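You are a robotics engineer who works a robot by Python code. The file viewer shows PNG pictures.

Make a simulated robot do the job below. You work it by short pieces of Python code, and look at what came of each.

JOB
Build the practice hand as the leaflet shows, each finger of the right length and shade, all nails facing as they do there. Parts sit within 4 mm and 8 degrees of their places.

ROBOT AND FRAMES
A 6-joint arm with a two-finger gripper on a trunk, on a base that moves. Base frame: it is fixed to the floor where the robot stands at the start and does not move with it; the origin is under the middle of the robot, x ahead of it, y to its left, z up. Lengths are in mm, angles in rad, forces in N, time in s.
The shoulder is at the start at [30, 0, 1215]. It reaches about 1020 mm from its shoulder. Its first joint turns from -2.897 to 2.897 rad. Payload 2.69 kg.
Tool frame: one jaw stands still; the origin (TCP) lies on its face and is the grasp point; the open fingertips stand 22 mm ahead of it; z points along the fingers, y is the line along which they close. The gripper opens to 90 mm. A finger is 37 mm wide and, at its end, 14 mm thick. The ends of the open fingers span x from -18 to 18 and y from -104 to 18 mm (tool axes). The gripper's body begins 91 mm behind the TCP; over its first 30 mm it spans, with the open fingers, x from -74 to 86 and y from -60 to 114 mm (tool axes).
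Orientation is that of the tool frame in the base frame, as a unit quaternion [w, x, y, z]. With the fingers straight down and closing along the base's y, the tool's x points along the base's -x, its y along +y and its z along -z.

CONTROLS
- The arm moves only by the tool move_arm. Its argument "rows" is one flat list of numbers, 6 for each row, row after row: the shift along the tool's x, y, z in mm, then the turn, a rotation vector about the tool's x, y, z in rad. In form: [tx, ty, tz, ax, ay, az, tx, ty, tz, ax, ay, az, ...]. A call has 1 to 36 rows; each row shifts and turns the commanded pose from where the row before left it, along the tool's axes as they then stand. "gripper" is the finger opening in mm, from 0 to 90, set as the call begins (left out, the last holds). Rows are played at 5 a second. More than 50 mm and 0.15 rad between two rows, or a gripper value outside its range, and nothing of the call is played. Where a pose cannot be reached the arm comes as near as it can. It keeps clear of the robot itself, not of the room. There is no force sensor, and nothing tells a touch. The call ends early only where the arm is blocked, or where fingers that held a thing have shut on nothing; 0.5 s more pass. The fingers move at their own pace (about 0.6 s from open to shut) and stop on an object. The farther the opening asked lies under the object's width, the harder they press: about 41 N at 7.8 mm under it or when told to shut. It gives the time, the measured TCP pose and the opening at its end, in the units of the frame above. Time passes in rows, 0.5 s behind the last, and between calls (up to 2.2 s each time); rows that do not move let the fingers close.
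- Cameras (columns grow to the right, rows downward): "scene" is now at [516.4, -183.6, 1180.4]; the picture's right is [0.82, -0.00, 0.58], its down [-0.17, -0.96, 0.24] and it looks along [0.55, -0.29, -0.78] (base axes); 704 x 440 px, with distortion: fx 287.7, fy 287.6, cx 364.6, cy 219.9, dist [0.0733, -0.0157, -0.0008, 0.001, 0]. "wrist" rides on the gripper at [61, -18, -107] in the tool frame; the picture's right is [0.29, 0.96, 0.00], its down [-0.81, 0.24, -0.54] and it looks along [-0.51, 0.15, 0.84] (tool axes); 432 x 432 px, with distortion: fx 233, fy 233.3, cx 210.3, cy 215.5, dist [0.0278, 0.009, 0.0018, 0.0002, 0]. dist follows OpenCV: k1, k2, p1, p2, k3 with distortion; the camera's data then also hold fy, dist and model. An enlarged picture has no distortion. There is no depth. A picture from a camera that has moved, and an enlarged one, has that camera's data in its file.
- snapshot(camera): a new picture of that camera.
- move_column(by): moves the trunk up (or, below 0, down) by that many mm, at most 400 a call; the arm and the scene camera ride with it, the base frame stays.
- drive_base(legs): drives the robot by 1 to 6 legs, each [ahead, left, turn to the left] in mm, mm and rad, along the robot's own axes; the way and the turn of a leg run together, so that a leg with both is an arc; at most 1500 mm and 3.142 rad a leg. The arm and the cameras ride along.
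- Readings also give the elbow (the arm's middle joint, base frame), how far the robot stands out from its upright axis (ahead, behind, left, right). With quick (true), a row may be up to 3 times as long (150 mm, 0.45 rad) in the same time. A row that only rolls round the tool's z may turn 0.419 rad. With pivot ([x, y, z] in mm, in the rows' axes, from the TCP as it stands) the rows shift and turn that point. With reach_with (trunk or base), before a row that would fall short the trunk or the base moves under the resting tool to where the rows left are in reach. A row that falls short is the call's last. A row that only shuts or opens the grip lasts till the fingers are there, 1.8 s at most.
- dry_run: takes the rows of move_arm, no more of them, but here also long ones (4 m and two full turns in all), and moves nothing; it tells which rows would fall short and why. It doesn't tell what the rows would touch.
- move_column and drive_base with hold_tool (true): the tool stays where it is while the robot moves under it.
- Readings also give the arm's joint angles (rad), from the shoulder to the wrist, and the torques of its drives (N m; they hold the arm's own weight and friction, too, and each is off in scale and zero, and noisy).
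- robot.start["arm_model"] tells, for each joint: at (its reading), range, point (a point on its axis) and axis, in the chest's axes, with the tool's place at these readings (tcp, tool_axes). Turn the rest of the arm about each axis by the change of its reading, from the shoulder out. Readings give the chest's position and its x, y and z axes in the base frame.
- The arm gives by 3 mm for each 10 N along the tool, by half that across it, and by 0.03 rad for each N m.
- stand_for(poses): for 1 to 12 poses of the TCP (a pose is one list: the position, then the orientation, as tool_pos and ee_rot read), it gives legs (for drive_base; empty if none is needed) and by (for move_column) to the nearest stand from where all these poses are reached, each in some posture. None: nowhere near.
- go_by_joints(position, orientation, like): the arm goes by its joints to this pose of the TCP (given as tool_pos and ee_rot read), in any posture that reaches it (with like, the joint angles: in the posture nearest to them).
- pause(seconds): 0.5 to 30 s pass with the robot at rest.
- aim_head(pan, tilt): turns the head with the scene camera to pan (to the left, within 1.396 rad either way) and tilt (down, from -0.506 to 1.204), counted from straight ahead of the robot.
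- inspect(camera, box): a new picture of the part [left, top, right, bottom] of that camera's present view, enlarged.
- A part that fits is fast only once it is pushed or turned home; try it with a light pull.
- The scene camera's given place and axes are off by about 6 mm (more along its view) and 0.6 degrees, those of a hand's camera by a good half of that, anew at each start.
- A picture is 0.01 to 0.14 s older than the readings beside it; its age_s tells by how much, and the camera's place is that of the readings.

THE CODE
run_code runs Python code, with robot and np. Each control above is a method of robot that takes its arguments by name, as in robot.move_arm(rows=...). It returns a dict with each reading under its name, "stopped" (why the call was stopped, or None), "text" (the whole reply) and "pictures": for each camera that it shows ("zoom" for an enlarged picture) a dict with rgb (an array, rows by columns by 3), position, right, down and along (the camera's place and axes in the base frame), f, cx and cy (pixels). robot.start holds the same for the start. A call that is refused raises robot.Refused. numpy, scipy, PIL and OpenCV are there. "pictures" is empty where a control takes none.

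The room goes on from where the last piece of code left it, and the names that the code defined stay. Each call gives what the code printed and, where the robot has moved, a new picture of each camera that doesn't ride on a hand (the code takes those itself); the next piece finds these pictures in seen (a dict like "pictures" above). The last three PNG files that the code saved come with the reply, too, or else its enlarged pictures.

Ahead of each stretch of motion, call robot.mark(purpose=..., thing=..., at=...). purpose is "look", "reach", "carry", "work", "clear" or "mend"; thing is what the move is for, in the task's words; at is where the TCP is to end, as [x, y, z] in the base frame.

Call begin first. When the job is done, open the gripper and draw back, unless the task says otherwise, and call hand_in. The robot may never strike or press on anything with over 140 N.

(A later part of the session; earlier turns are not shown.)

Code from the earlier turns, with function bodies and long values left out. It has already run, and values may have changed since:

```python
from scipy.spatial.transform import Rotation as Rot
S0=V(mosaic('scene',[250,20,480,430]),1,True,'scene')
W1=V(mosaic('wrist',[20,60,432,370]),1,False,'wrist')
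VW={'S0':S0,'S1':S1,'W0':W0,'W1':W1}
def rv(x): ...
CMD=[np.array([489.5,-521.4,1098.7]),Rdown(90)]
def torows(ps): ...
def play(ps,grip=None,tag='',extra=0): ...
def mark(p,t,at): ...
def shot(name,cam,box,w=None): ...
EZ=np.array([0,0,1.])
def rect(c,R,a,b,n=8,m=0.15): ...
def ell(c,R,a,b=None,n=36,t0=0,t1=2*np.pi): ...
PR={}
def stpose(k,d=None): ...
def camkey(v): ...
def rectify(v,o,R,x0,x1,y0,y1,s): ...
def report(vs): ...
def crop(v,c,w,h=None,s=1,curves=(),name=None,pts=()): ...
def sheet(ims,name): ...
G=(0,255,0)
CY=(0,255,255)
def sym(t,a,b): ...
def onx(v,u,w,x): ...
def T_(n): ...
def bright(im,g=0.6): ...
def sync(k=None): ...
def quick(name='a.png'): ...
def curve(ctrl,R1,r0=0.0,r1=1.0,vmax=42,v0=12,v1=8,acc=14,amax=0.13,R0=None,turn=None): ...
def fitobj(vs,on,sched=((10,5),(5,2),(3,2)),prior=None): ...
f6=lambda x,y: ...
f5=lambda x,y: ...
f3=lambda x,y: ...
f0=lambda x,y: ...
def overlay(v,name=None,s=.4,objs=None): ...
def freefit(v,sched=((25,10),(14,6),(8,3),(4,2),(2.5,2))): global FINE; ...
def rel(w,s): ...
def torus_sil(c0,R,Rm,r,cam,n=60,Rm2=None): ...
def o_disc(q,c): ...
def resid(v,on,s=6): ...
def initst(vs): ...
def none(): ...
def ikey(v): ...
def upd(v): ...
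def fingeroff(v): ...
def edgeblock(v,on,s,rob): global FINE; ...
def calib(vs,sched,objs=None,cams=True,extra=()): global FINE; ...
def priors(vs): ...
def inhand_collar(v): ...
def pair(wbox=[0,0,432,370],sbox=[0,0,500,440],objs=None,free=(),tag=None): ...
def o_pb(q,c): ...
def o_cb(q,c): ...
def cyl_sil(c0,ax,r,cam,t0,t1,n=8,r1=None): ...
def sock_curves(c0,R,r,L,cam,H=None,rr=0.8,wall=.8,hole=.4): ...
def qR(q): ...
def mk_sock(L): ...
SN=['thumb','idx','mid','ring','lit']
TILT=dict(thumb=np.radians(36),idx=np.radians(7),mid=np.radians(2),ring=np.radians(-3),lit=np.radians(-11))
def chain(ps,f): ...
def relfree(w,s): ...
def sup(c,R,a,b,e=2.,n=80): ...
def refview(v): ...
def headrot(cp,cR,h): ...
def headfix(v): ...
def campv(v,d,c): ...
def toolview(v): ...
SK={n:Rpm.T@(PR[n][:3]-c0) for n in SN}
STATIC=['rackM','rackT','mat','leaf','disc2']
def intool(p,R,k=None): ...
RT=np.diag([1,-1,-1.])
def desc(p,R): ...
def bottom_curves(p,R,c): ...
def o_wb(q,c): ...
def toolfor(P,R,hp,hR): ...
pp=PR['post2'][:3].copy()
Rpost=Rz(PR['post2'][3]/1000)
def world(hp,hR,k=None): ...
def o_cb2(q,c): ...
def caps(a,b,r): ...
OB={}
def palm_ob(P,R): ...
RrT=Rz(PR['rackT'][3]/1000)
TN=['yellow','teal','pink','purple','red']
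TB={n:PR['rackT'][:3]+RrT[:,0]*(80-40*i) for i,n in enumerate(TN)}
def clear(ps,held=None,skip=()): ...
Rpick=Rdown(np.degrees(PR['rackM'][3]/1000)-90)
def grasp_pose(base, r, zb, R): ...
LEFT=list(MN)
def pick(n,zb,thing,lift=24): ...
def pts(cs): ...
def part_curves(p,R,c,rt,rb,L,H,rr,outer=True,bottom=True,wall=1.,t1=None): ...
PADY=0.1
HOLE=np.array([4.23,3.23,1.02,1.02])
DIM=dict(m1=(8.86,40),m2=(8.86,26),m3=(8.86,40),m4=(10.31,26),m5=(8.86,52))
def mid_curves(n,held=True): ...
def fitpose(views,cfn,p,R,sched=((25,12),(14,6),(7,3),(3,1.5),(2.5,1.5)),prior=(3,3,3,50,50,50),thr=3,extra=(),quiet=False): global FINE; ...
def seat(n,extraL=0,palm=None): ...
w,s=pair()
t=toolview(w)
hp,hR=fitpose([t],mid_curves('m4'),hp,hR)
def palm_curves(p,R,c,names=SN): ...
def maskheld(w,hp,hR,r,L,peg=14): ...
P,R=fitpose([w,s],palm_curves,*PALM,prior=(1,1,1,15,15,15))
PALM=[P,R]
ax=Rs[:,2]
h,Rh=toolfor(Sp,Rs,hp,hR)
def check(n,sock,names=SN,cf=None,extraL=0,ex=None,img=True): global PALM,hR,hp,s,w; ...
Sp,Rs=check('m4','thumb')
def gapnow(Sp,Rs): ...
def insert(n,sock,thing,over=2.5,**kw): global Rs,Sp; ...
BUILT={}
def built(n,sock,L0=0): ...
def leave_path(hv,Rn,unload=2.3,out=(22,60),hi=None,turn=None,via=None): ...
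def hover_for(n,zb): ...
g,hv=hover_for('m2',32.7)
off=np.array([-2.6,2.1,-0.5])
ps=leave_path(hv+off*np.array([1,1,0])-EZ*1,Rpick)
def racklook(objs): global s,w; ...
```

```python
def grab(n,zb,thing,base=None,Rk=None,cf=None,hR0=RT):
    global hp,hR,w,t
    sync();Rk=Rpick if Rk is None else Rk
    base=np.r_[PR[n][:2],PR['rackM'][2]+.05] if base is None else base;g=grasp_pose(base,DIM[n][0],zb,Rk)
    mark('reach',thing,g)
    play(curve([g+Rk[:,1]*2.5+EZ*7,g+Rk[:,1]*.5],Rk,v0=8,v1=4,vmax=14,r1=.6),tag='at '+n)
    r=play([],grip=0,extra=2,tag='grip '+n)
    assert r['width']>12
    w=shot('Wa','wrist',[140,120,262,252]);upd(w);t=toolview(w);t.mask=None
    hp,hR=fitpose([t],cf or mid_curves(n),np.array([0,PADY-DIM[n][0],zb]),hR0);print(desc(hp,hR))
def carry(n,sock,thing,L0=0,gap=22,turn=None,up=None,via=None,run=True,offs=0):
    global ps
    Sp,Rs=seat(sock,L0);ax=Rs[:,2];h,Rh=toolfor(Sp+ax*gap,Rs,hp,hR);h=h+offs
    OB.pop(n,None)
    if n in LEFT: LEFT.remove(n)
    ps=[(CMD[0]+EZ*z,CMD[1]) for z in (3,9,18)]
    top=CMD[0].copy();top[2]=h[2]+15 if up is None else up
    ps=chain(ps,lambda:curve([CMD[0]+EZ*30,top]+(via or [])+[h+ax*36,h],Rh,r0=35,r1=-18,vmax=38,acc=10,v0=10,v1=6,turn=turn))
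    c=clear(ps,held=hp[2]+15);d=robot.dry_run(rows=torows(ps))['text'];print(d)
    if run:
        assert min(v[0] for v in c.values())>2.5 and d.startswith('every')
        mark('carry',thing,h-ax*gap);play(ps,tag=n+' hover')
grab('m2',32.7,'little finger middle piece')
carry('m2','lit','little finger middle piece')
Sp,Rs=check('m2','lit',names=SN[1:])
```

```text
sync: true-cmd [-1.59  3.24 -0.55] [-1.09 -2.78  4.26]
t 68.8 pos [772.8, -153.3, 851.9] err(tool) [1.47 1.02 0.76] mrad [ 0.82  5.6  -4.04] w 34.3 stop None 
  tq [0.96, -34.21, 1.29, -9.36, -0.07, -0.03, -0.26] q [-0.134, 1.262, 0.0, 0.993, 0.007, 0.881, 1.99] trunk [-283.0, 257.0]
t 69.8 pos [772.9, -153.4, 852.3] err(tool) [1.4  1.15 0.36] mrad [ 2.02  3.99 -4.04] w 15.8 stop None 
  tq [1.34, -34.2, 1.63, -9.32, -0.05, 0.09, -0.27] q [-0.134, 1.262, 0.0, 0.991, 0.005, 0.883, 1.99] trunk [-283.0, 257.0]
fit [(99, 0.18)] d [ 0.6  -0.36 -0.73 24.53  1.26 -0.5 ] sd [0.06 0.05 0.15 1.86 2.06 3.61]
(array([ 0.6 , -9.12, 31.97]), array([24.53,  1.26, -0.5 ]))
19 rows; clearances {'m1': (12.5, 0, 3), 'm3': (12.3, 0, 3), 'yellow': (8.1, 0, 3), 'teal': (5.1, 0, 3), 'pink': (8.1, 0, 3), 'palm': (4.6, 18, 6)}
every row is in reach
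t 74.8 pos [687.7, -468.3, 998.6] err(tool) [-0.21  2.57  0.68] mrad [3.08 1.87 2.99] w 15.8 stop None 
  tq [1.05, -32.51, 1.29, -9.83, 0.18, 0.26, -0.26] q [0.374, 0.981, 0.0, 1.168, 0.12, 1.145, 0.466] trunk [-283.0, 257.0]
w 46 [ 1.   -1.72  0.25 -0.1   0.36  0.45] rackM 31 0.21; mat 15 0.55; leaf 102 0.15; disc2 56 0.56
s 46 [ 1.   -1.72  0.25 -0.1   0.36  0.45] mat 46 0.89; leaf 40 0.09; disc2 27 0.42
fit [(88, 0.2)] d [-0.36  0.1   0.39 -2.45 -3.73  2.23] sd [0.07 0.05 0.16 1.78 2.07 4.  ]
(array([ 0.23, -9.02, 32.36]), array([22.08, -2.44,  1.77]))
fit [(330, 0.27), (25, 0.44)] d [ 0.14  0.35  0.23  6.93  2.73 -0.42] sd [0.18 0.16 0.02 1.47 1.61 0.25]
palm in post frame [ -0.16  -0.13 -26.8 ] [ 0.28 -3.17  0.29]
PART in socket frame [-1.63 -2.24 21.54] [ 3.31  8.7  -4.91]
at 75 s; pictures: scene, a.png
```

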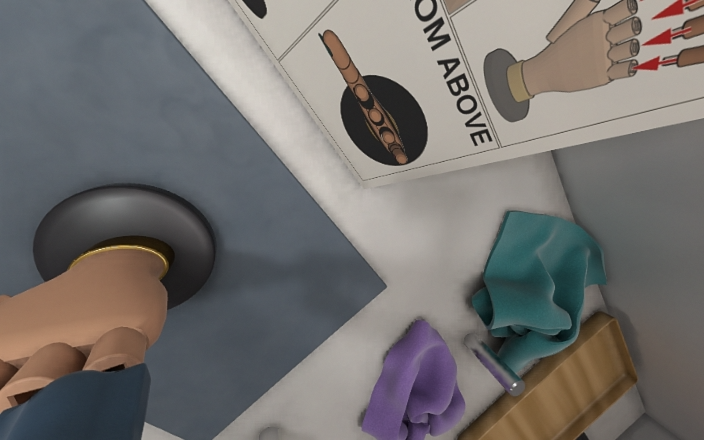

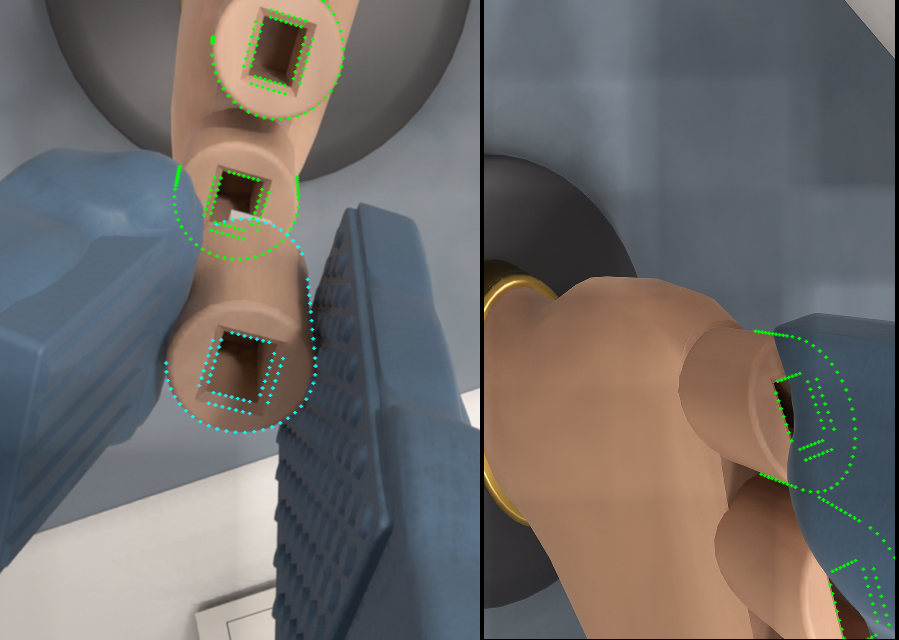

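```python
t=toolview(w);c=t.proj([0,-9,20])
for uv in ((231,211),(272,219)):
    X=onx(t,c[0]-300+uv[0]/.8,c[1]-400+uv[1]/.8,hp[0]+4);print(hR.T@(X-hp))
def near(n,sock,gap=17,**kw):
    global Sp,Rs
    sync();ax=Rs[:,2];h,Rh=toolfor(Sp,Rs,hp,hR);g0=gapnow(Sp,Rs)[2]
    play(curve([h+ax*(gap+(g0-gap)*.3),h+ax*gap],Rh,r1=.7,vmax=6,v0=4,v1=3),tag=n+' near')
    Sp,Rs=check(n,sock,**kw)
near('m2','lit',17.5,names=SN[1:])
```

```text
[  4.02   3.29 -12.34]
[  4.04  -2.89 -13.61]
sync: true-cmd [-2.09  2.28  0.06] [3.51 2.03 2.62]
t 75.5 pos [684.7, -468.3, 994.3] err(tool) [1.5  0.3  1.21] mrad [-3.32 -0.88 -6.23] w 15.8 stop None 
  tq [1.06, -31.27, 1.17, -9.37, 0.07, 0.42, -0.31] q [0.379, 0.984, 0.0, 1.175, 0.131, 1.141, 0.445] trunk [-283.0, 257.0]
w 47 [ 1.09 -2.05  0.31  1.91  1.27 -1.23] rackM 31 0.24; mat 15 0.54; leaf 101 0.16; disc2 52 0.58
s 47 [ 1.09 -2.05  0.31  1.91  1.27 -1.23] mat 44 0.84; leaf 39 0.07; disc2 27 0.37
fit [(88, 0.21)] d [ 0.07 -0.05 -0.08  1.69  1.13  0.25] sd [0.07 0.05 0.16 1.79 2.08 4.01]
(array([ 0.3 , -9.07, 32.28]), array([23.77, -1.31,  2.01]))
fit [(324, 0.24), (20, 0.79)] d [ 0.12 -0.02  0.07 -0.01 -1.21  0.  ] sd [0.18 0.16 0.03 1.46 1.62 0.25]
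palm in post frame [ -0.26  -0.21 -26.72] [-0.66 -2.4   0.29]
PART in socket frame [-0.62  0.01 17.  ] [-1.18 -3.16  4.63]
at 76 s; pictures: scene, a.png
```

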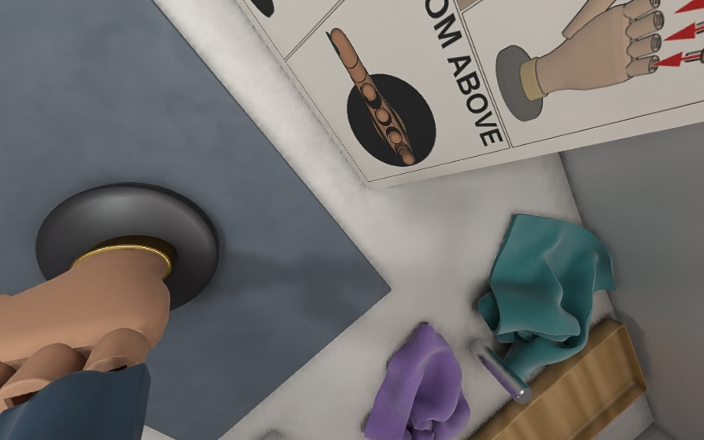

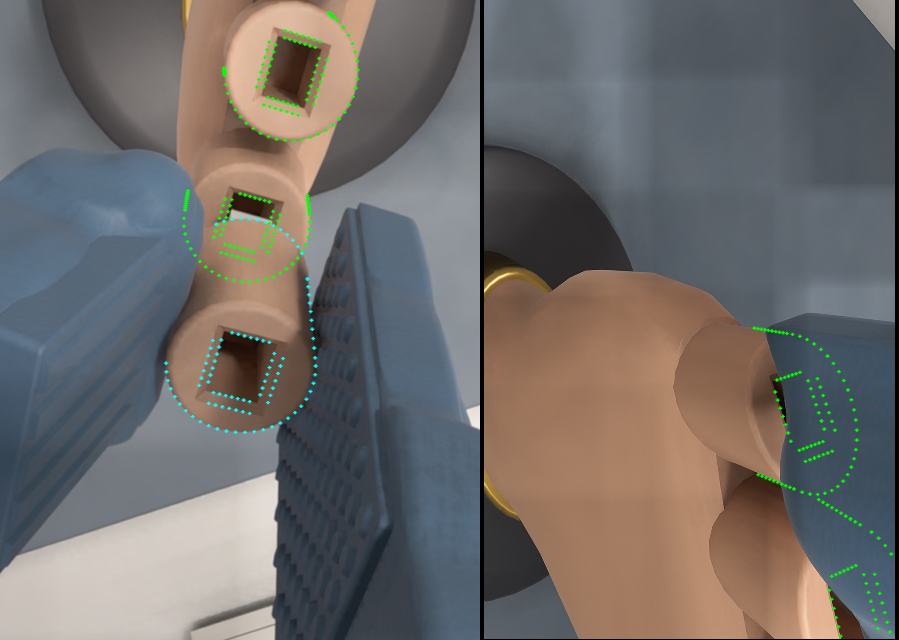

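```python
insert('m2','lit','little finger middle piece',over=10,names=SN[1:])
ax=Rs[:,2];c=CMD[0]+ax*10;Rh=CMD[1]
play([(c-ax*4,Rh),(c+ax*1,Rh),(c+ax*3,Rh)],tag='m2 pull')
PALM0=[PALM[0].copy(),PALM[1].copy()]
Sp,Rs=check('m2','lit',names=SN[1:])
```

```text
sync: true-cmd [-0.67 -0.12  0.44] [-3.78  1.37 -5.01]
t 76.3 pos [682.0, -465.8, 985.9] err(tool) [ 3.43 -0.17  1.18] mrad [-0.72  1.02 -5.77] w 15.8 stop None 
  tq [0.94, -31.89, 1.17, -9.41, 0.14, 0.25, -0.35] q [0.377, 0.988, 0.0, 1.192, 0.133, 1.121, 0.443] trunk [-283.0, 257.0]
w 48 [ 1.74 -2.51  0.7   1.58  0.84 -0.78] rackM 29 0.23; mat 14 0.56; leaf 93 0.19; disc2 51 0.59
s 48 [ 1.74 -2.51  0.7   1.58  0.84 -0.78] mat 42 0.82; leaf 36 0.10; disc2 26 0.50
fit [(91, 0.23)] d [ 0.01 -0.01 -0.03  0.2  -0.07 -0.5 ] sd [0.06 0.05 0.16 1.78 2.02 3.88]
(array([ 0.32, -9.08, 32.25]), array([23.97, -1.39,  1.51]))
fit [(312, 0.2), (3, 2.39)] d [ 0.29 -0.19  0.18 -3.39 -5.48 -6.17] sd [0.19 0.17 0.04 1.53 1.71 0.27]
palm in post frame [ -0.58  -0.32 -26.55] [-2.81  3.67 -5.88]
PART in socket frame [ 0.18 -0.01  8.3 ] [ 2.27 -8.65 11.22]
t 77.6 pos [680.9, -466.5, 977.4] err(tool) [ 1.95 -1.24 -8.78] mrad [ 0.22 -1.64 -5.71] w 15.8 stop None 
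  tq [0.24, -18.0, 1.55, -2.65, -0.18, 0.2, -0.21] q [0.375, 1.002, 0.0, 1.194, 0.133, 1.103, 0.443] trunk [-283.0, 257.0]
w 49 [ 1.94 -1.29  0.41  1.86 -1.89 -1.04] rackM 26 0.18; mat 13 0.59; leaf 84 0.19; disc2 48 0.53
s 49 [ 1.94 -1.29  0.41  1.86 -1.89 -1.04] mat 40 0.90; leaf 33 0.10; disc2 26 0.47
fit [(90, 0.27)] d [ 1.7  -0.34 -1.15 10.18 46.73 -1.09] sd [0.06 0.05 0.16 2.05 2.38 4.07]
(array([ 2.01, -9.42, 31.1 ]), array([34.18, 45.32, -0.15]))
fit [(291, 0.19)] d [ 0.01 -0.18 -0.03  3.4   2.16 -2.03] sd [0.19 0.17 0.04 1.55 1.69 0.28]
palm in post frame [ -0.73  -0.22 -26.58] [-3.25 -0.33 -7.91]
PART in socket frame [1.64 0.52 0.68] [ 12.28 -47.11  15.39]
t 78.6 pos [682.1, -467.7, 981.5] err(tool) [ 1.05 -1.21 -0.13] mrad [-1.42 -0.67 -7.68] w 15.8 stop None 
  tq [1.62, -31.03, 1.36, -9.96, 0.09, 0.43, -0.27] q [0.379, 0.993, 0.0, 1.197, 0.134, 1.112, 0.44] trunk [-283.0, 257.0]
w 50 [ 0.41 -0.91  0.13  3.02  2.35 -2.55] rackM 27 0.24; mat 14 0.56; leaf 84 0.19; disc2 49 0.53
s 50 [ 0.41 -0.91  0.13  3.02  2.35 -2.55] mat 41 0.83; leaf 36 0.09; disc2 27 0.37
fit [(87, 0.2)] d [ -1.66   0.42   1.14 -14.01 -44.4    2.09] sd [0.07 0.05 0.16 1.79 2.07 4.02]
(array([ 0.35, -9.  , 32.24]), array([20.13,  0.96,  2.38]))
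fit [(303, 0.21)] d [ 0.    0.22  0.13  2.17 -6.83 -4.81] sd [0.19 0.17 0.05 1.56 1.71 0.27]
palm in post frame [ -0.55  -0.37 -26.45] [ -9.94   2.25 -12.71]
PART in socket frame [-0.06  0.04  3.27] [ 5.99 -9.98 15.75]
at 79 s; pictures: scene, a.png
```

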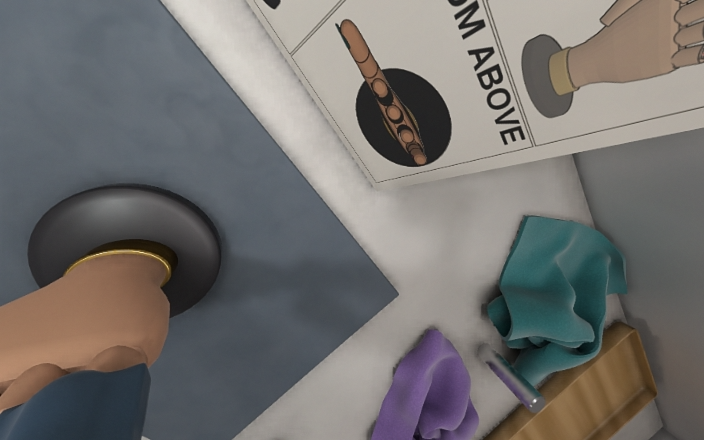

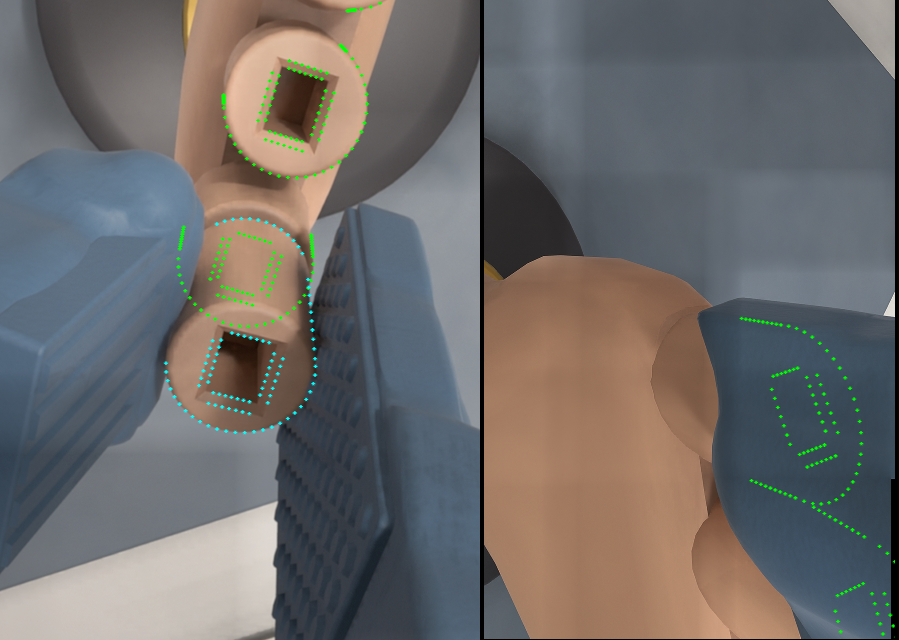

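```python
ax=Rs[:,2];Rh=CMD[1];c=CMD[0]-ax*3.27
mark('work','little finger middle piece',c)
play([(c,Rh),(c-ax*2.5,Rh)],tag='m2 seated')
built('m2','lit');PALM[0][2]=pp[2]-26.95
ZB=dict(m3=44,m1=44,m5=56)
g,hv=hover_for('m3',ZB['m3']);hv=hv+EZ*2
ps=leave_path(hv,Rpick,out=(25,70));clear(ps[4:])
mark('clear','little finger middle piece',ps[4][0])
mark('reach','ring finger middle piece',g)
play(ps,grip=32,tag='hover m3')
racklook(LEFT);none()
```

```text
t 79.2 pos [681.0, -465.8, 978.3] err(tool) [ 2.59 -0.89 -2.33] mrad [-1.42 -0.67 -7.68] w 15.8 stop None 
  tq [1.11, -28.89, 1.58, -8.24, 0.09, 0.33, -0.26] q [0.377, 0.998, 0.0, 1.199, 0.134, 1.103, 0.442] trunk [-283.0, 257.0]
13 rows; clearances {'palm': (17.2, 0, 2), 'bm2': (-4.9, 0, 2), 'm3': (4.6, 12, 2)}
t 83.1 pos [760.5, -192.7, 896.1] err(tool) [ 0.2  -1.89 -1.19] mrad [ 0.78 -4.4  -1.24] w 31.9 stop None 
  tq [1.01, -33.43, 1.68, -8.9, 0.0, -0.01, -0.33] q [-0.087, 1.141, 0.0, 1.129, -0.005, 0.869, 1.953] trunk [-283.0, 257.0]
w 52 [-0.98 -0.37 -0.21 -0.45 -2.08 -1.03] rackM 61 0.11; rackT 27 0.23; mat 25 0.41; leaf 59 0.15; m1 51 0.98; m3 48 0.29; m5 49 0.24
s 52 [-0.98 -0.37 -0.21 -0.45 -2.08 -1.03] rackM 36 0.19; rackT 25 0.17; mat 59 1.34; leaf 43 0.14; m3 7 1.14; m5 49 0.50
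true-cmd [-0.44 -2.73 -0.99]
at 83 s; pictures: scene, n.png
```

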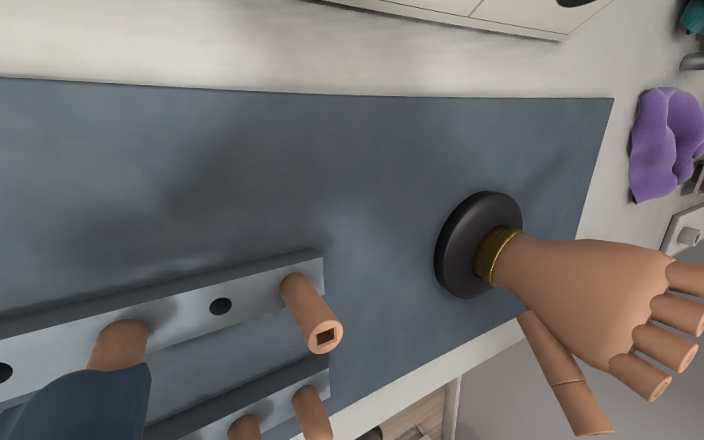

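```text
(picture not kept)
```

```python
GO=np.array([0,0,5.5])
def torows(ps):
    p,R=CMD;p=p+R@GO;rows=[]
    for q,Q in ps:
        q=q+Q@GO;rows+=list(R.T@(q-p))+list(Rot.from_matrix(R.T@Q).as_rotvec());p,R=q,Q
    return [float(x) for x in rows]
def hand_curves(p,R,c):
    out=[];mids={v[0]:k for k,v in BUILT.items() if v[1]==0};tips={v[0]:k for k,v in BUILT.items() if v[1]>0}
    for n in SN:
        Rs=R@rv([0,TILT[n],0]);L=16 if n=='thumb' else 12;r=11.0 if n=='thumb' else 9.48;S=p+R@SK[n]
        if n not in mids: out+=part_curves(S-Rs[:,2]*L,Rs,c,r,r,L,HOLE,.8,bottom=False,wall=1.5)
        else:
            out.append(cyl_sil(S,Rs[:,2],r,c,-2,-L,6)+('e',1.5));rm,Lm=DIM[mids[n]]
            if n in tips: out.append(cyl_sil(S,Rs[:,2],rm,c,3,Lm-3,10)+('e',2.))
            else: out+=[(X,T,k,np.where(np.broadcast_to(sg,len(X))>50,99,np.broadcast_to(sg,len(X))*2.)) for X,T,k,sg in part_curves(S,Rs,c,rm,rm,Lm,HOLE,.8,bottom=False,wall=1.)]
    return out
def mid_curves(n,held=True):
    r,L=DIM[n]
    def f(p,R,c):
        o=part_curves(p,R,c,r,r-.2,L,HOLE,.8,wall=1.5)
        return [(X,T,k,np.where((X[:,1]<p[1]-r*.72)&(X[:,2]>8),99,sg)) for X,T,k,sg in o]
    return f
OFFS=Rpost@np.array([.5,1.6,0])
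grab('m3',44,'ring finger middle piece')
carry('m3','ring','ring finger middle piece',gap=20,offs=OFFS)
Sp,Rs=check('m3','ring',ex=hand_curves)
```

```text
sync: true-cmd [-0.44 -2.73 -0.99] [-1.34 -4.23 -0.2 ]
t 84.9 pos [759.8, -191.2, 862.7] err(tool) [ 1.44 -0.5   1.26] mrad [-0.78  4.4  -1.24] w 31.9 stop None 
  tq [1.5, -33.62, 1.34, -9.08, 0.03, 0.05, -0.31] q [-0.084, 1.197, 0.0, 1.105, 0.005, 0.834, 1.944] trunk [-283.0, 257.0]
t 85.8 pos [759.8, -191.7, 862.3] err(tool) [ 0.96 -0.35  1.66] mrad [ 2.02  3.99 -1.24] w 16.3 stop None 
  tq [1.5, -33.3, 1.4, -8.86, 0.08, -0.01, -0.28] q [-0.084, 1.197, 0.0, 1.105, 0.005, 0.836, 1.944] trunk [-283.0, 257.0]
fit [(94, 0.18)] d [ 0.43 -0.71 -0.56 24.53 -1.4  -2.08] sd [0.06 0.05 0.15 1.14 1.37 3.62]
(array([ 0.43, -9.47, 43.44]), array([24.53, -1.4 , -2.08]))
17 rows; clearances {'teal': (14.2, 0, 3), 'pink': (12.0, 0, 3), 'purple': (14.2, 0, 3), 'palm': (2.6, 16, 6), 'bm2': (4.9, 16, 6)}
every row is in reach
t 90.1 pos [664.6, -448.7, 1011.1] err(tool) [-0.32  0.21  0.64] mrad [-3.79  7.06 -0.13] w 16.3 stop None 
  tq [0.72, -29.88, 1.36, -8.67, 0.17, 0.09, -0.3] q [0.34, 0.826, 0.0, 1.445, 0.082, 0.897, 0.517] trunk [-283.0, 257.0]
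w 55 [ 0.36 -0.81 -1.19  0.39 -0.48 -1.25] rackM 28 0.25; mat 14 0.63; leaf 114 0.14; disc2 50 0.44
s 55 [ 0.36 -0.81 -1.19  0.39 -0.48 -1.25] mat 48 0.48; leaf 44 0.10; disc2 27 0.67
fit [(92, 0.22)] d [-0.06  0.08  0.14 -1.8   1.51  2.8 ] sd [0.06 0.05 0.16 1.14 1.44 3.81]
(array([ 0.37, -9.39, 43.58]), array([22.73,  0.14,  0.7 ]))
fit [(236, 0.44), (214, 0.53)] d [ 0.63  1.39  0.07  5.71 -1.2  -7.51] sd [0.11 0.1  0.01 0.88 0.98 0.39]
palm in post frame [  0.13  -1.73 -26.88] [-14.43  -1.43 -20.25]
PART in socket frame [-0.75  2.01 18.05] [-1.42 -4.97  3.62]
at 90 s; pictures: scene, a.png
```

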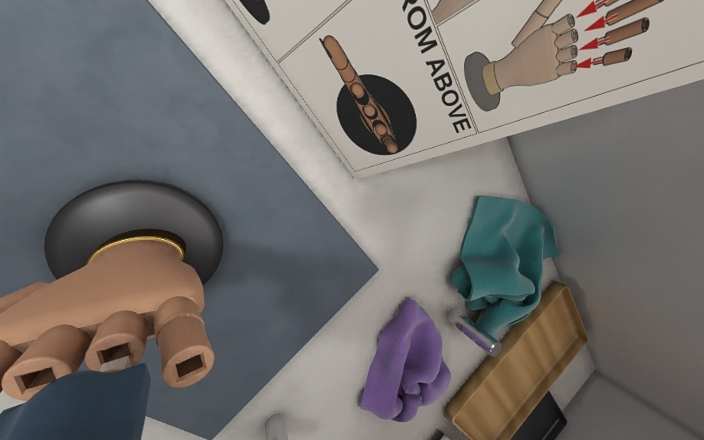

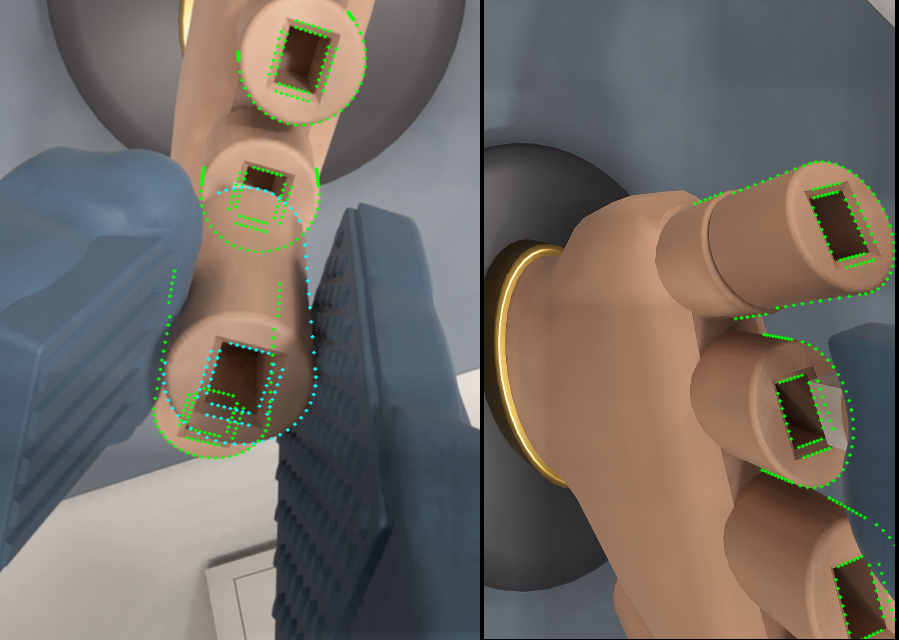

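```python
def fitpalm(vs,pc=None,sched=((14,7),(10,5),(6,3),(3,1.5),(2.5,1.5))):
    global PALM
    P0=np.r_[PR['disc2'][:2],pp[2]-26.95]
    ex=[lambda p,R:np.r_[(p-P0)/np.array([.15,.15,.06]),Rot.from_matrix(Rpost.T@R).as_rotvec()*1000/np.array([4,4,20])]]
    top=PALM[0]+PALM[1]@[0,0,111];z=(top-P0)/np.linalg.norm(top-P0);x=PALM[1][:,0]-z*(z@PALM[1][:,0]);x/=np.linalg.norm(x)
    P,R=fitpose(vs,pc or hand_curves,P0,np.array([x,np.cross(z,x),z]).T,sched,prior=(5,5,5,100,100,100),extra=ex)
    print('palm in post frame',Rpost.T@(P-pp),Rot.from_matrix(Rpost.T@R).as_rotvec()*1000);PALM=[P,R]
_report=report
def report(vs):
    v=vs[0];print('st',v.k,PR['st%d'%v.k],[round(float(np.median(np.concatenate([np.abs(fn(PR['st%d'%v.k],PR[camkey(v)],PR[on])*sg) for on,(m,n,fn,sg) in v.meas.items() if on in v.objs]))),2) for v in vs if v.meas])
def show(r): print('t',r['time'],'pos',r['tool_pos'],'err',CMD[1].T@(np.array(r['tool_pos'])-CMD[0]),'w',r['width'],'stop',r['stopped'],'tq',r['joint torques'][1],r['joint torques'][3],'q7',r['joint angles'][6])
def check(n,sock,cf=None,extraL=0,img=True,fresh=True,local=False,**kw):
    global hp,hR,w,s
    if fresh: w,s=pair([90,40,432,330],[0,60,440,440])
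    t=toolview(w);t.mask=None
    cf=cf or mid_curves(n)
    if kw.get('hand',True): hp,hR=fitpose([t],cf,hp,hR,((8,4),(5,2),(3,1.5),(2.5,1.5)),prior=(1,1,.15,20,20,20),quiet=True);print('in hand',*desc(hp,hR))
    for v in (w,s): maskheld(v,hp,hR,*DIM[n][:2])
    fitpalm([w,s]);P,R=PALM
    Sp,Rs=seat(sock,extraL);Hp,HR=world(hp,hR);print('PART in socket frame',Rs.T@(Hp-Sp),Rot.from_matrix(Rs.T@HR).as_rotvec()*1000)
    if img:
        X=pts(cf(hp,hR,t.p));tp,tR=stpose(w.k);pg=rect(Hp-HR[:,2]*13,HR,4,3,5,0)[0]
        sheet([bright(crop(w,t.proj([0,-9,20]),600,800,.8,[(pts(hand_curves(P,R,w.p)),G),(X@tR.T+tp,CY)]),.8),crop(s,s.proj(Sp)+[-150,-100],700,1000,.64,[(pts(hand_curves(P,R,s.p)),G),(pg,CY)])],'a.png')
    return Sp,Rs
def insert(n,sock,thing,over=2.5,**kw):
    global Sp,Rs
    sync();ax=Rs[:,2];h,Rh=toolfor(Sp,Rs,hp,hR);g0=gapnow(Sp,Rs)[2]
    mark('work',thing,h)
    gs=([g0-(g0-16.5)*.5] if g0>20.5 else [])+[min(16.5,g0-1),14.2,11.5,8.5]
    play([(h+ax*x,Rh) for x in gs],tag=n+' started')
    z0=hp[2]
    Sp,Rs=check(n,sock,img=True,**kw)
    assert gapnow(Sp,Rs)[2]<10.5 and abs(hp[2]-z0)<1,'not entering'
    g0=gapnow(Sp,Rs)[2]
    play(curve([CMD[0]-ax*(g0+over)],Rh,vmax=5,v0=4,v1=2.5,acc=3),tag=n+' home')
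    Sp,Rs=check(n,sock,hand=False,**kw)
Sp,Rs=check('m3','ring',fresh=False,img=False)
insert('m3','ring','ring finger middle piece')
```

```text
in hand [ 0.37 -9.39 43.58] [22.72  0.15  0.7 ]
fit [(252, 0.53), (215, 0.66)] d [ 0.25  0.32  0.07  3.03 -2.48 -1.72] sd [0.08 0.07 0.01 0.6  0.68 0.37]
palm in post frame [  0.09  -0.38 -26.88] [ -2.59  -0.93 -21.96]
PART in socket frame [-0.77  2.17 18.01] [-13.14  -5.6    5.99]
sync: true-cmd [-1.24 -0.05  1.77] [-4.48  7.03  1.09]
t 91.4 pos [666.4, -444.4, 1000.1] err [1.68 1.48 0.4 ] w 16.2 stop None tq -29.18 -9.6 q7 0.55
st 56 [ 0.11 -1.67  0.75 -0.73  1.03 -2.02] [0.27, 0.42]
in hand [ 0.26 -9.35 43.6 ] [21.68 -2.42  0.54]
fit [(230, 0.68), (119, 1.38)] d [-0.37  0.72  0.15  5.91  4.08 -1.05] sd [0.09 0.08 0.03 0.67 0.79 0.44]
palm in post frame [  0.79  -0.15 -26.8 ] [  0.5   -7.24 -23.01]
PART in socket frame [ 0.12 -0.51  8.93] [-4.86 12.94 -1.99]
t 92.4 pos [665.0, -445.0, 991.6] err [ 1.6   0.05 -2.57] w 16.2 stop None tq -26.03 -8.14 q7 0.548
st 57 [ 1.06 -0.95  0.35  2.27  0.3  -1.97] [0.26, 0.4]
fit [(226, 0.62), (94, 1.58)] d [-0.36  0.72  0.19  8.37  5.12  0.63] sd [0.09 0.08 0.03 0.71 0.78 0.42]
palm in post frame [  0.78  -0.15 -26.76] [  0.75  -9.81 -22.36]
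PART in socket frame [ 0.27 -0.14  0.01] [-3.99 15.34 -2.57]
at 92 s; pictures: scene, a.png
```

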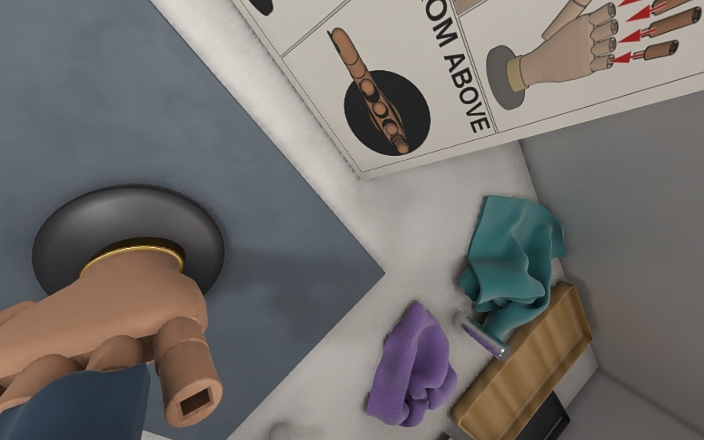

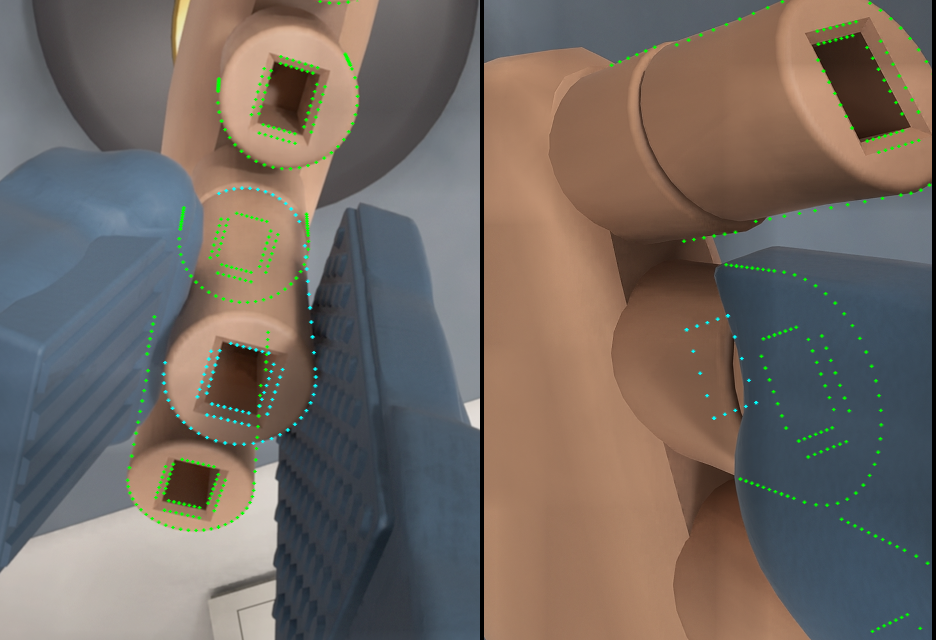

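```python
built('m3','ring')
g,hv=hover_for('m1',44);hv=hv+EZ*1+Rpick[:,1]*1.5
ps=leave_path(hv,Rpick,out=(25,65));clear(ps[4:])
mark('clear','ring finger middle piece',ps[4][0])
mark('reach','index finger middle piece',g)
play(ps,grip=32,tag='hover m1')
racklook(LEFT)
grab('m1',44,'index finger middle piece')
TILT['idx']=0.116
carry('m1','idx','index finger middle piece',gap=21.5,offs=Rpost@np.array([.8,.8,0]))
Sp,Rs=check('m1','idx')
```

```text
14 rows; clearances {'bm2': (4.7, 0, 2), 'bm3': (-3.5, 0, 2), 'm1': (3.4, 13, 2)}
t 97.2 pos [787.5, -117.3, 892.8] err [0.19 0.67 1.11] w 32.1 stop None tq -34.02 -9.87 q7 2.051
st 58 [-2.15 -1.    0.56 -0.39 -1.63 -0.82] [0.25, 0.34]
true-cmd [-1.39 -1.1   0.55]
sync: true-cmd [-1.39 -1.1   0.55] [-1.3  -7.11 -2.02]
t 98.2 pos [783.7, -114.5, 864.1] err [ 1.77  0.23 -0.14] w 32.1 stop None tq -34.62 -9.49 q7 2.047
t 98.9 pos [783.8, -114.4, 864.6] err [ 1.9   0.29 -0.64] w 16.6 stop None tq -34.52 -10.41 q7 2.049
fit [(89, 0.2)] d [ 0.1  -0.5  -0.68 19.09  8.81 -0.76] sd [0.06 0.05 0.16 1.31 1.52 3.78]
(array([ 0.1 , -9.26, 43.32]), array([19.09,  8.81, -0.76]))
19 rows; clearances {'yellow': (12.1, 0, 3), 'teal': (14.2, 0, 3), 'palm': (4.6, 18, 6), 'bm3': (25.0, 18, 2)}
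every row is in reach
t 103.8 pos [633.6, -401.4, 1010.7] err [0.24 2.14 1.53] w 16.0 stop None tq -25.99 -8.32 q7 0.761
st 61 [-0.83 -0.75  0.46  0.89  0.94  0.33] [0.25, 0.18]
in hand [-0.16 -9.43 43.45] [23.63  3.98  1.37]
fit [(191, 0.53), (342, 0.53)] d [ 0.71 -0.22  0.05 -3.99 -9.94  4.31] sd [0.05 0.05 0.02 0.38 0.41 0.33]
palm in post frame [ -0.62  -0.4  -26.9 ] [ -3.16   6.56 -18.04]
PART in socket frame [-0.16 -0.5  21.04] [  8.72 -12.26  -8.45]
at 104 s; pictures: scene, a.png
```

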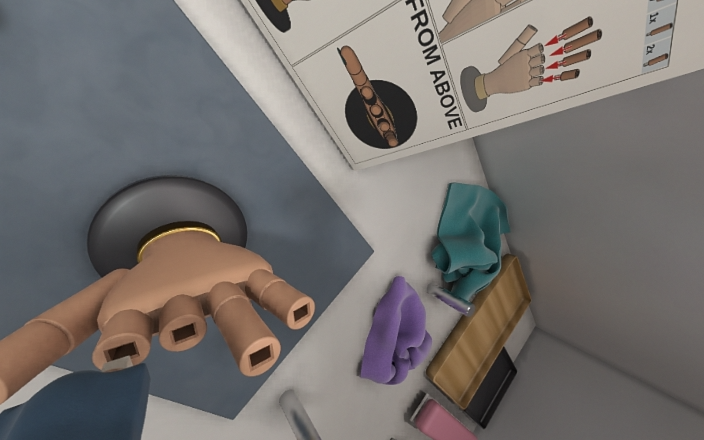

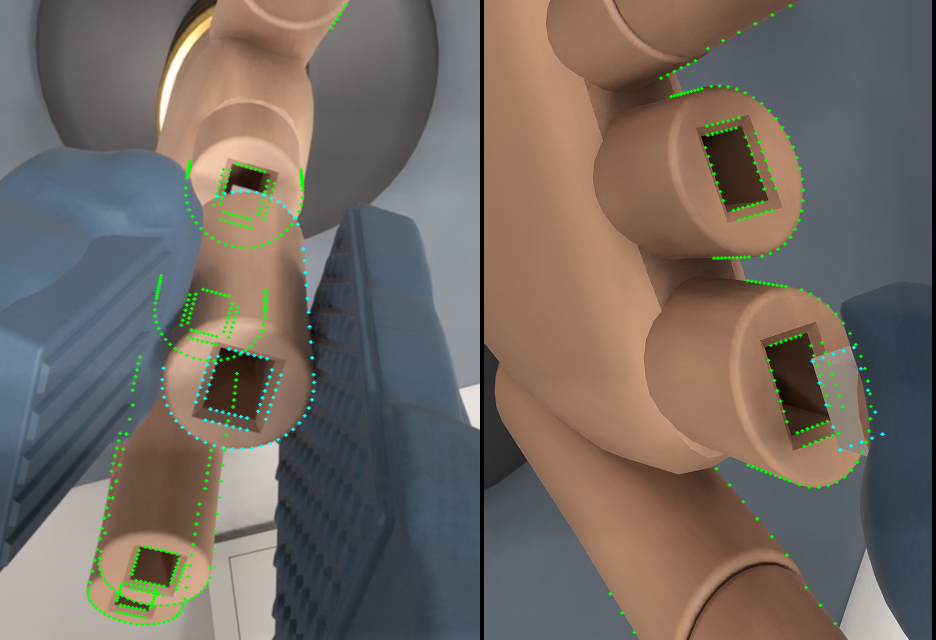

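```python
insert('m1','idx','index finger middle piece')
assert gapnow(Sp,Rs)[2]<1
built('m1','idx')
g,hv=hover_for('m5',56);hv=hv+EZ*1+Rpick[:,1]*1.5
ps=leave_path(hv,Rpick,out=(25,65));clear(ps[4:])
mark('clear','index finger middle piece',ps[4][0])
mark('reach','middle finger middle piece',g)
play(ps,grip=32,tag='hover m5')
racklook(LEFT)
grab('m5',56,'middle finger middle piece')
carry('m5','mid','middle finger middle piece',gap=21.5,offs=Rpost@np.array([.8,.8,0]),run=False)
print(np.array([seat('mid')[1].T@(p+R@hp-seat('mid')[0]) for p,R in ps[-9:]]))
```

```text
sync: true-cmd [0.1  1.03 1.06] [-0.4   0.69  2.49]
t 105.2 pos [632.7, -402.4, 997.6] err [0.74 0.6  1.03] w 16.0 stop None tq -25.79 -8.57 q7 0.756
st 62 [-0.14 -0.16  0.38  1.97  1.68 -2.01] [0.34, 0.14]
in hand [-0.25 -9.32 43.51] [20.95  2.65  0.9 ]
fit [(197, 0.59), (324, 0.65)] d [ 0.57  0.01  0.12 -3.59 -6.92 -0.51] sd [0.05 0.05 0.01 0.38 0.39 0.33]
palm in post frame [ -0.35  -0.44 -26.83] [ -2.57   8.15 -18.57]
PART in socket frame [ 0.31 -0.44  7.71] [-3.91 -4.68  0.22]
t 106.1 pos [633.6, -404.3, 990.5] err [-0.44  0.19 -1.9 ] w 16.0 stop None tq -23.89 -7.14 q7 0.759
st 63 [-0.26  0.53  0.01  1.25 -1.31 -0.4 ] [0.32, 0.18]
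fit [(206, 0.76), (293, 0.93)] d [ 0.25  0.69  0.14 10.45 -1.2  -0.94] sd [0.05 0.05 0.01 0.41 0.39 0.34]
palm in post frame [  0.38  -0.62 -26.81] [ -5.89  -2.44 -19.54]
PART in socket frame [ 0.23 -0.42 -0.19] [-0.14  7.35  1.35]
12 rows; clearances {'bm3': (23.9, 0, 2), 'bm1': (-3.6, 0, 2), 'm5': (3.2, 11, 2)}
t 110.0 pos [741.2, -267.1, 903.4] err [ 3.3  -0.43  2.51] w 32.1 stop None tq -32.5 -9.27 q7 1.834
st 64 [-1.49 -2.48  1.87  0.34 -1.21 -1.19] [0.18, 0.31]
true-cmd [ 0.5  -1.15  0.63]
sync: true-cmd [ 0.5  -1.15  0.63] [ 0.54  1.86 -1.66]
t 111.0 pos [738.5, -268.6, 876.7] err [ 1.09  1.41 -0.74] w 32.1 stop None tq -32.36 -8.42 q7 1.834
t 112.0 pos [737.6, -267.7, 877.1] err [ 1.69  0.29 -1.14] w 16.2 stop None tq -31.62 -8.81 q7 1.833
fit [(94, 0.2)] d [ 0.46 -1.3   0.35 30.91  2.17 -6.64] sd [0.06 0.05 0.16 0.89 1.15 3.8 ]
(array([  0.46, -10.06,  56.35]), array([30.91,  2.17, -6.64]))
16 rows; clearances {'purple': (23.7, 0, 3), 'red': (22.2, 0, 3), 'bm1': (0.5, 13, 6), 'bm3': (5.1, 15, 6), 'palm': (4.3, 15, 6)}
every row is in reach
[[  70.06 -150.6    20.07]
 [  59.41 -128.5    35.68]
 [  47.69 -103.4    44.13]
 [  35.13  -76.14   48.41]
 [  22.39  -48.18   49.83]
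 [  12.1   -25.24   47.52]
 [   4.72   -8.55   40.57]
 [   1.32   -0.5    29.87]
 [   0.78    0.82   21.53]]
at 112 s; pictures: scene, a.png
```

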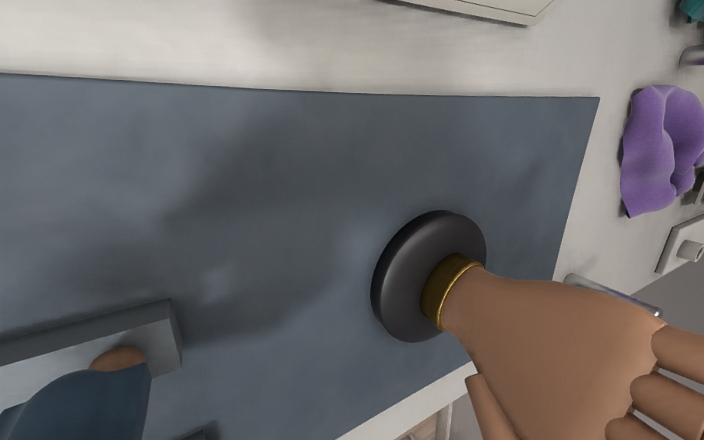

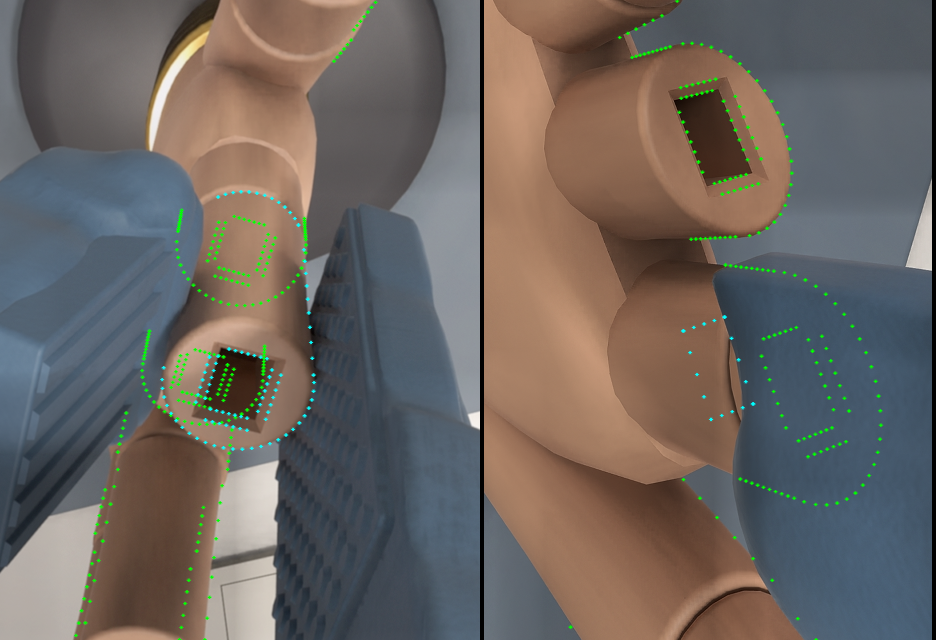

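```python
def carry(n,sock,thing,L0=0,gap=21.5,turn=None,up=None,via=None,run=True,offs=0,drop=(36,),target=None,r1=None):
    global ps
    Sp,Rs=target or seat(sock,L0);ax=Rs[:,2];h,Rh=toolfor(Sp+ax*gap,Rs,hp,hR);h=h+offs
    OB.pop(n,None)
    if n in LEFT: LEFT.remove(n)
    ps=[(CMD[0]+EZ*z,CMD[1]) for z in (3,9,18)]
    top=CMD[0].copy();top[2]=h[2]+drop[0]-15 if up is None else up
    ps=chain(ps,lambda:curve([CMD[0]+EZ*30,top]+(via or [])+[h+ax*x for x in drop]+[h],Rh,r0=35,r1=r1 or -drop[0]*.8,vmax=38,acc=10,v0=10,v1=6,turn=turn))
    c=clear(ps,held=hp[2]+15);d=robot.dry_run(rows=torows(ps))['text'];print(d)
    if run:
        assert min(v[0] for v in c.values())>2.5 and d.startswith('every')
        mark('carry',thing,h-ax*gap);play(ps,tag=n+' hover')
carry('m5','mid','middle finger middle piece',offs=Rpost@np.array([.8,.8,0]),drop=(62,18))
Sp,Rs=check('m5','mid')
```

```text
17 rows; clearances {'purple': (23.7, 0, 3), 'red': (22.2, 0, 3), 'bm1': (4.1, 16, 6), 'bm3': (5.1, 16, 6), 'palm': (4.3, 16, 6)}
every row is in reach
t 115.9 pos [648.5, -424.7, 1030.1] err [-0.48  0.79 -1.65] w 16.1 stop None tq -28.05 -9.03 q7 0.616
st 67 [ 0.54 -0.33 -0.44  1.9  -1.05 -1.59] [0.25, 0.25]
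in hand [ 0.41 -9.91 56.39] [27.89  1.9  -3.88]
fit [(169, 0.7), (272, 0.85)] d [-0.1   0.44  0.28  5.16  2.96 -2.39] sd [0.05 0.04 0.03 0.31 0.37 0.37]
palm in post frame [  0.4   -0.18 -26.67] [ -1.12  -4.85 -21.93]
PART in socket frame [ 0.21 -0.09 22.55] [-8.51 -1.26 -2.06]
at 116 s; pictures: scene, a.png
```

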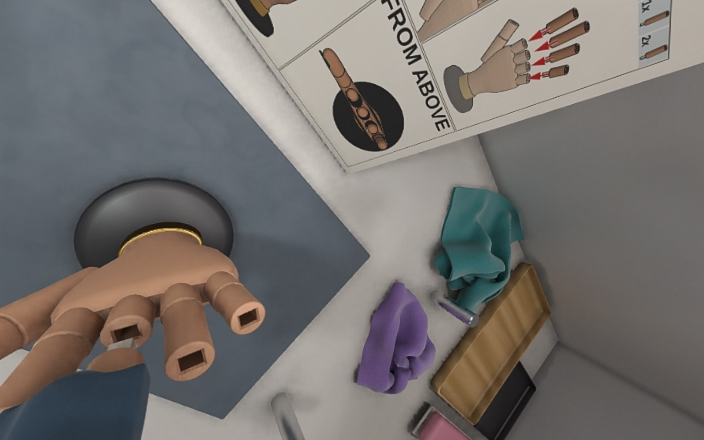

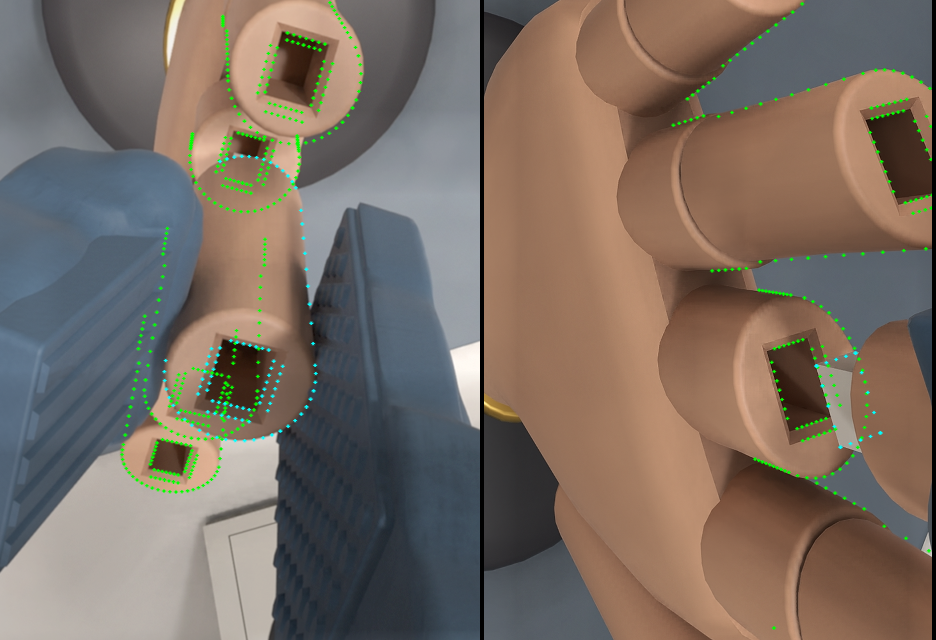

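```python
insert('m5','mid','middle finger middle piece')
ims=[]
for vn,n,w_ in (('W1','red',170),('W1','teal',170),('W_35','pink',480),('W_35','purple',480)):
    v=VW[vn];ims.append(crop(v,v.proj(TB[n]+EZ*24),w_,w_,400/w_,[(np.array([TB[n]+EZ*z for z in range(0,60,10)]),G),(ell(TB[n],RrT,8.8)[0],CY)]))
sheet(ims,'b.png')
ims=[]
for n in TN:
    ims.append(rectify(W1,TB[n],np.array([RrT[:,1],EZ,EZ]).T,-16,16,-15,65,7))
    ims.append(rectify(S0,TB[n],np.array([-RrT[:,0],EZ,EZ]).T,-13,13,-15,65,7))
sheet(ims[2:4]+ims[8:]+ims[:2],'c.png')
```

```text
sync: true-cmd [-1.05  1.   -1.18] [-0.59  3.78  1.66]
t 117.5 pos [649.1, -425.3, 1014.4] err [ 0.33 -0.56  1.13] w 16.1 stop None tq -27.51 -8.7 q7 0.632
st 68 [-0.11  0.18  0.77  0.48  2.42  0.68] [0.26, 0.26]
in hand [  0.31 -10.01  56.43] [29.92  0.32 -3.02]
fit [(181, 0.58), (223, 0.92)] d [-0.3   0.35  0.22  5.09 -0.1  -0.22] sd [0.06 0.04 0.02 0.33 0.39 0.33]
palm in post frame [  0.46   0.03 -26.73] [ -2.62  -5.11 -22.14]
PART in socket frame [0.03 0.19 8.15] [ 3.14  8.46 -2.16]
t 118.3 pos [649.3, -425.3, 1007.0] err [ 0.42 -0.32 -2.12] w 16.1 stop None tq -24.11 -7.78 q7 0.632
st 69 [-0.02 -0.28 -0.08  0.33  1.1   0.63] [0.27, 0.23]
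fit [(194, 0.46), (211, 0.74)] d [-0.26  0.    0.12  0.7   3.2   3.77] sd [0.06 0.05 0.02 0.35 0.39 0.27]
palm in post frame [  0.16   0.21 -26.83] [ -0.73  -3.48 -18.38]
PART in socket frame [-0.1   0.25  0.01] [ 1.33  5.94 -6.02]
at 118 s; pictures: scene, a.png, b.png, c.png
```

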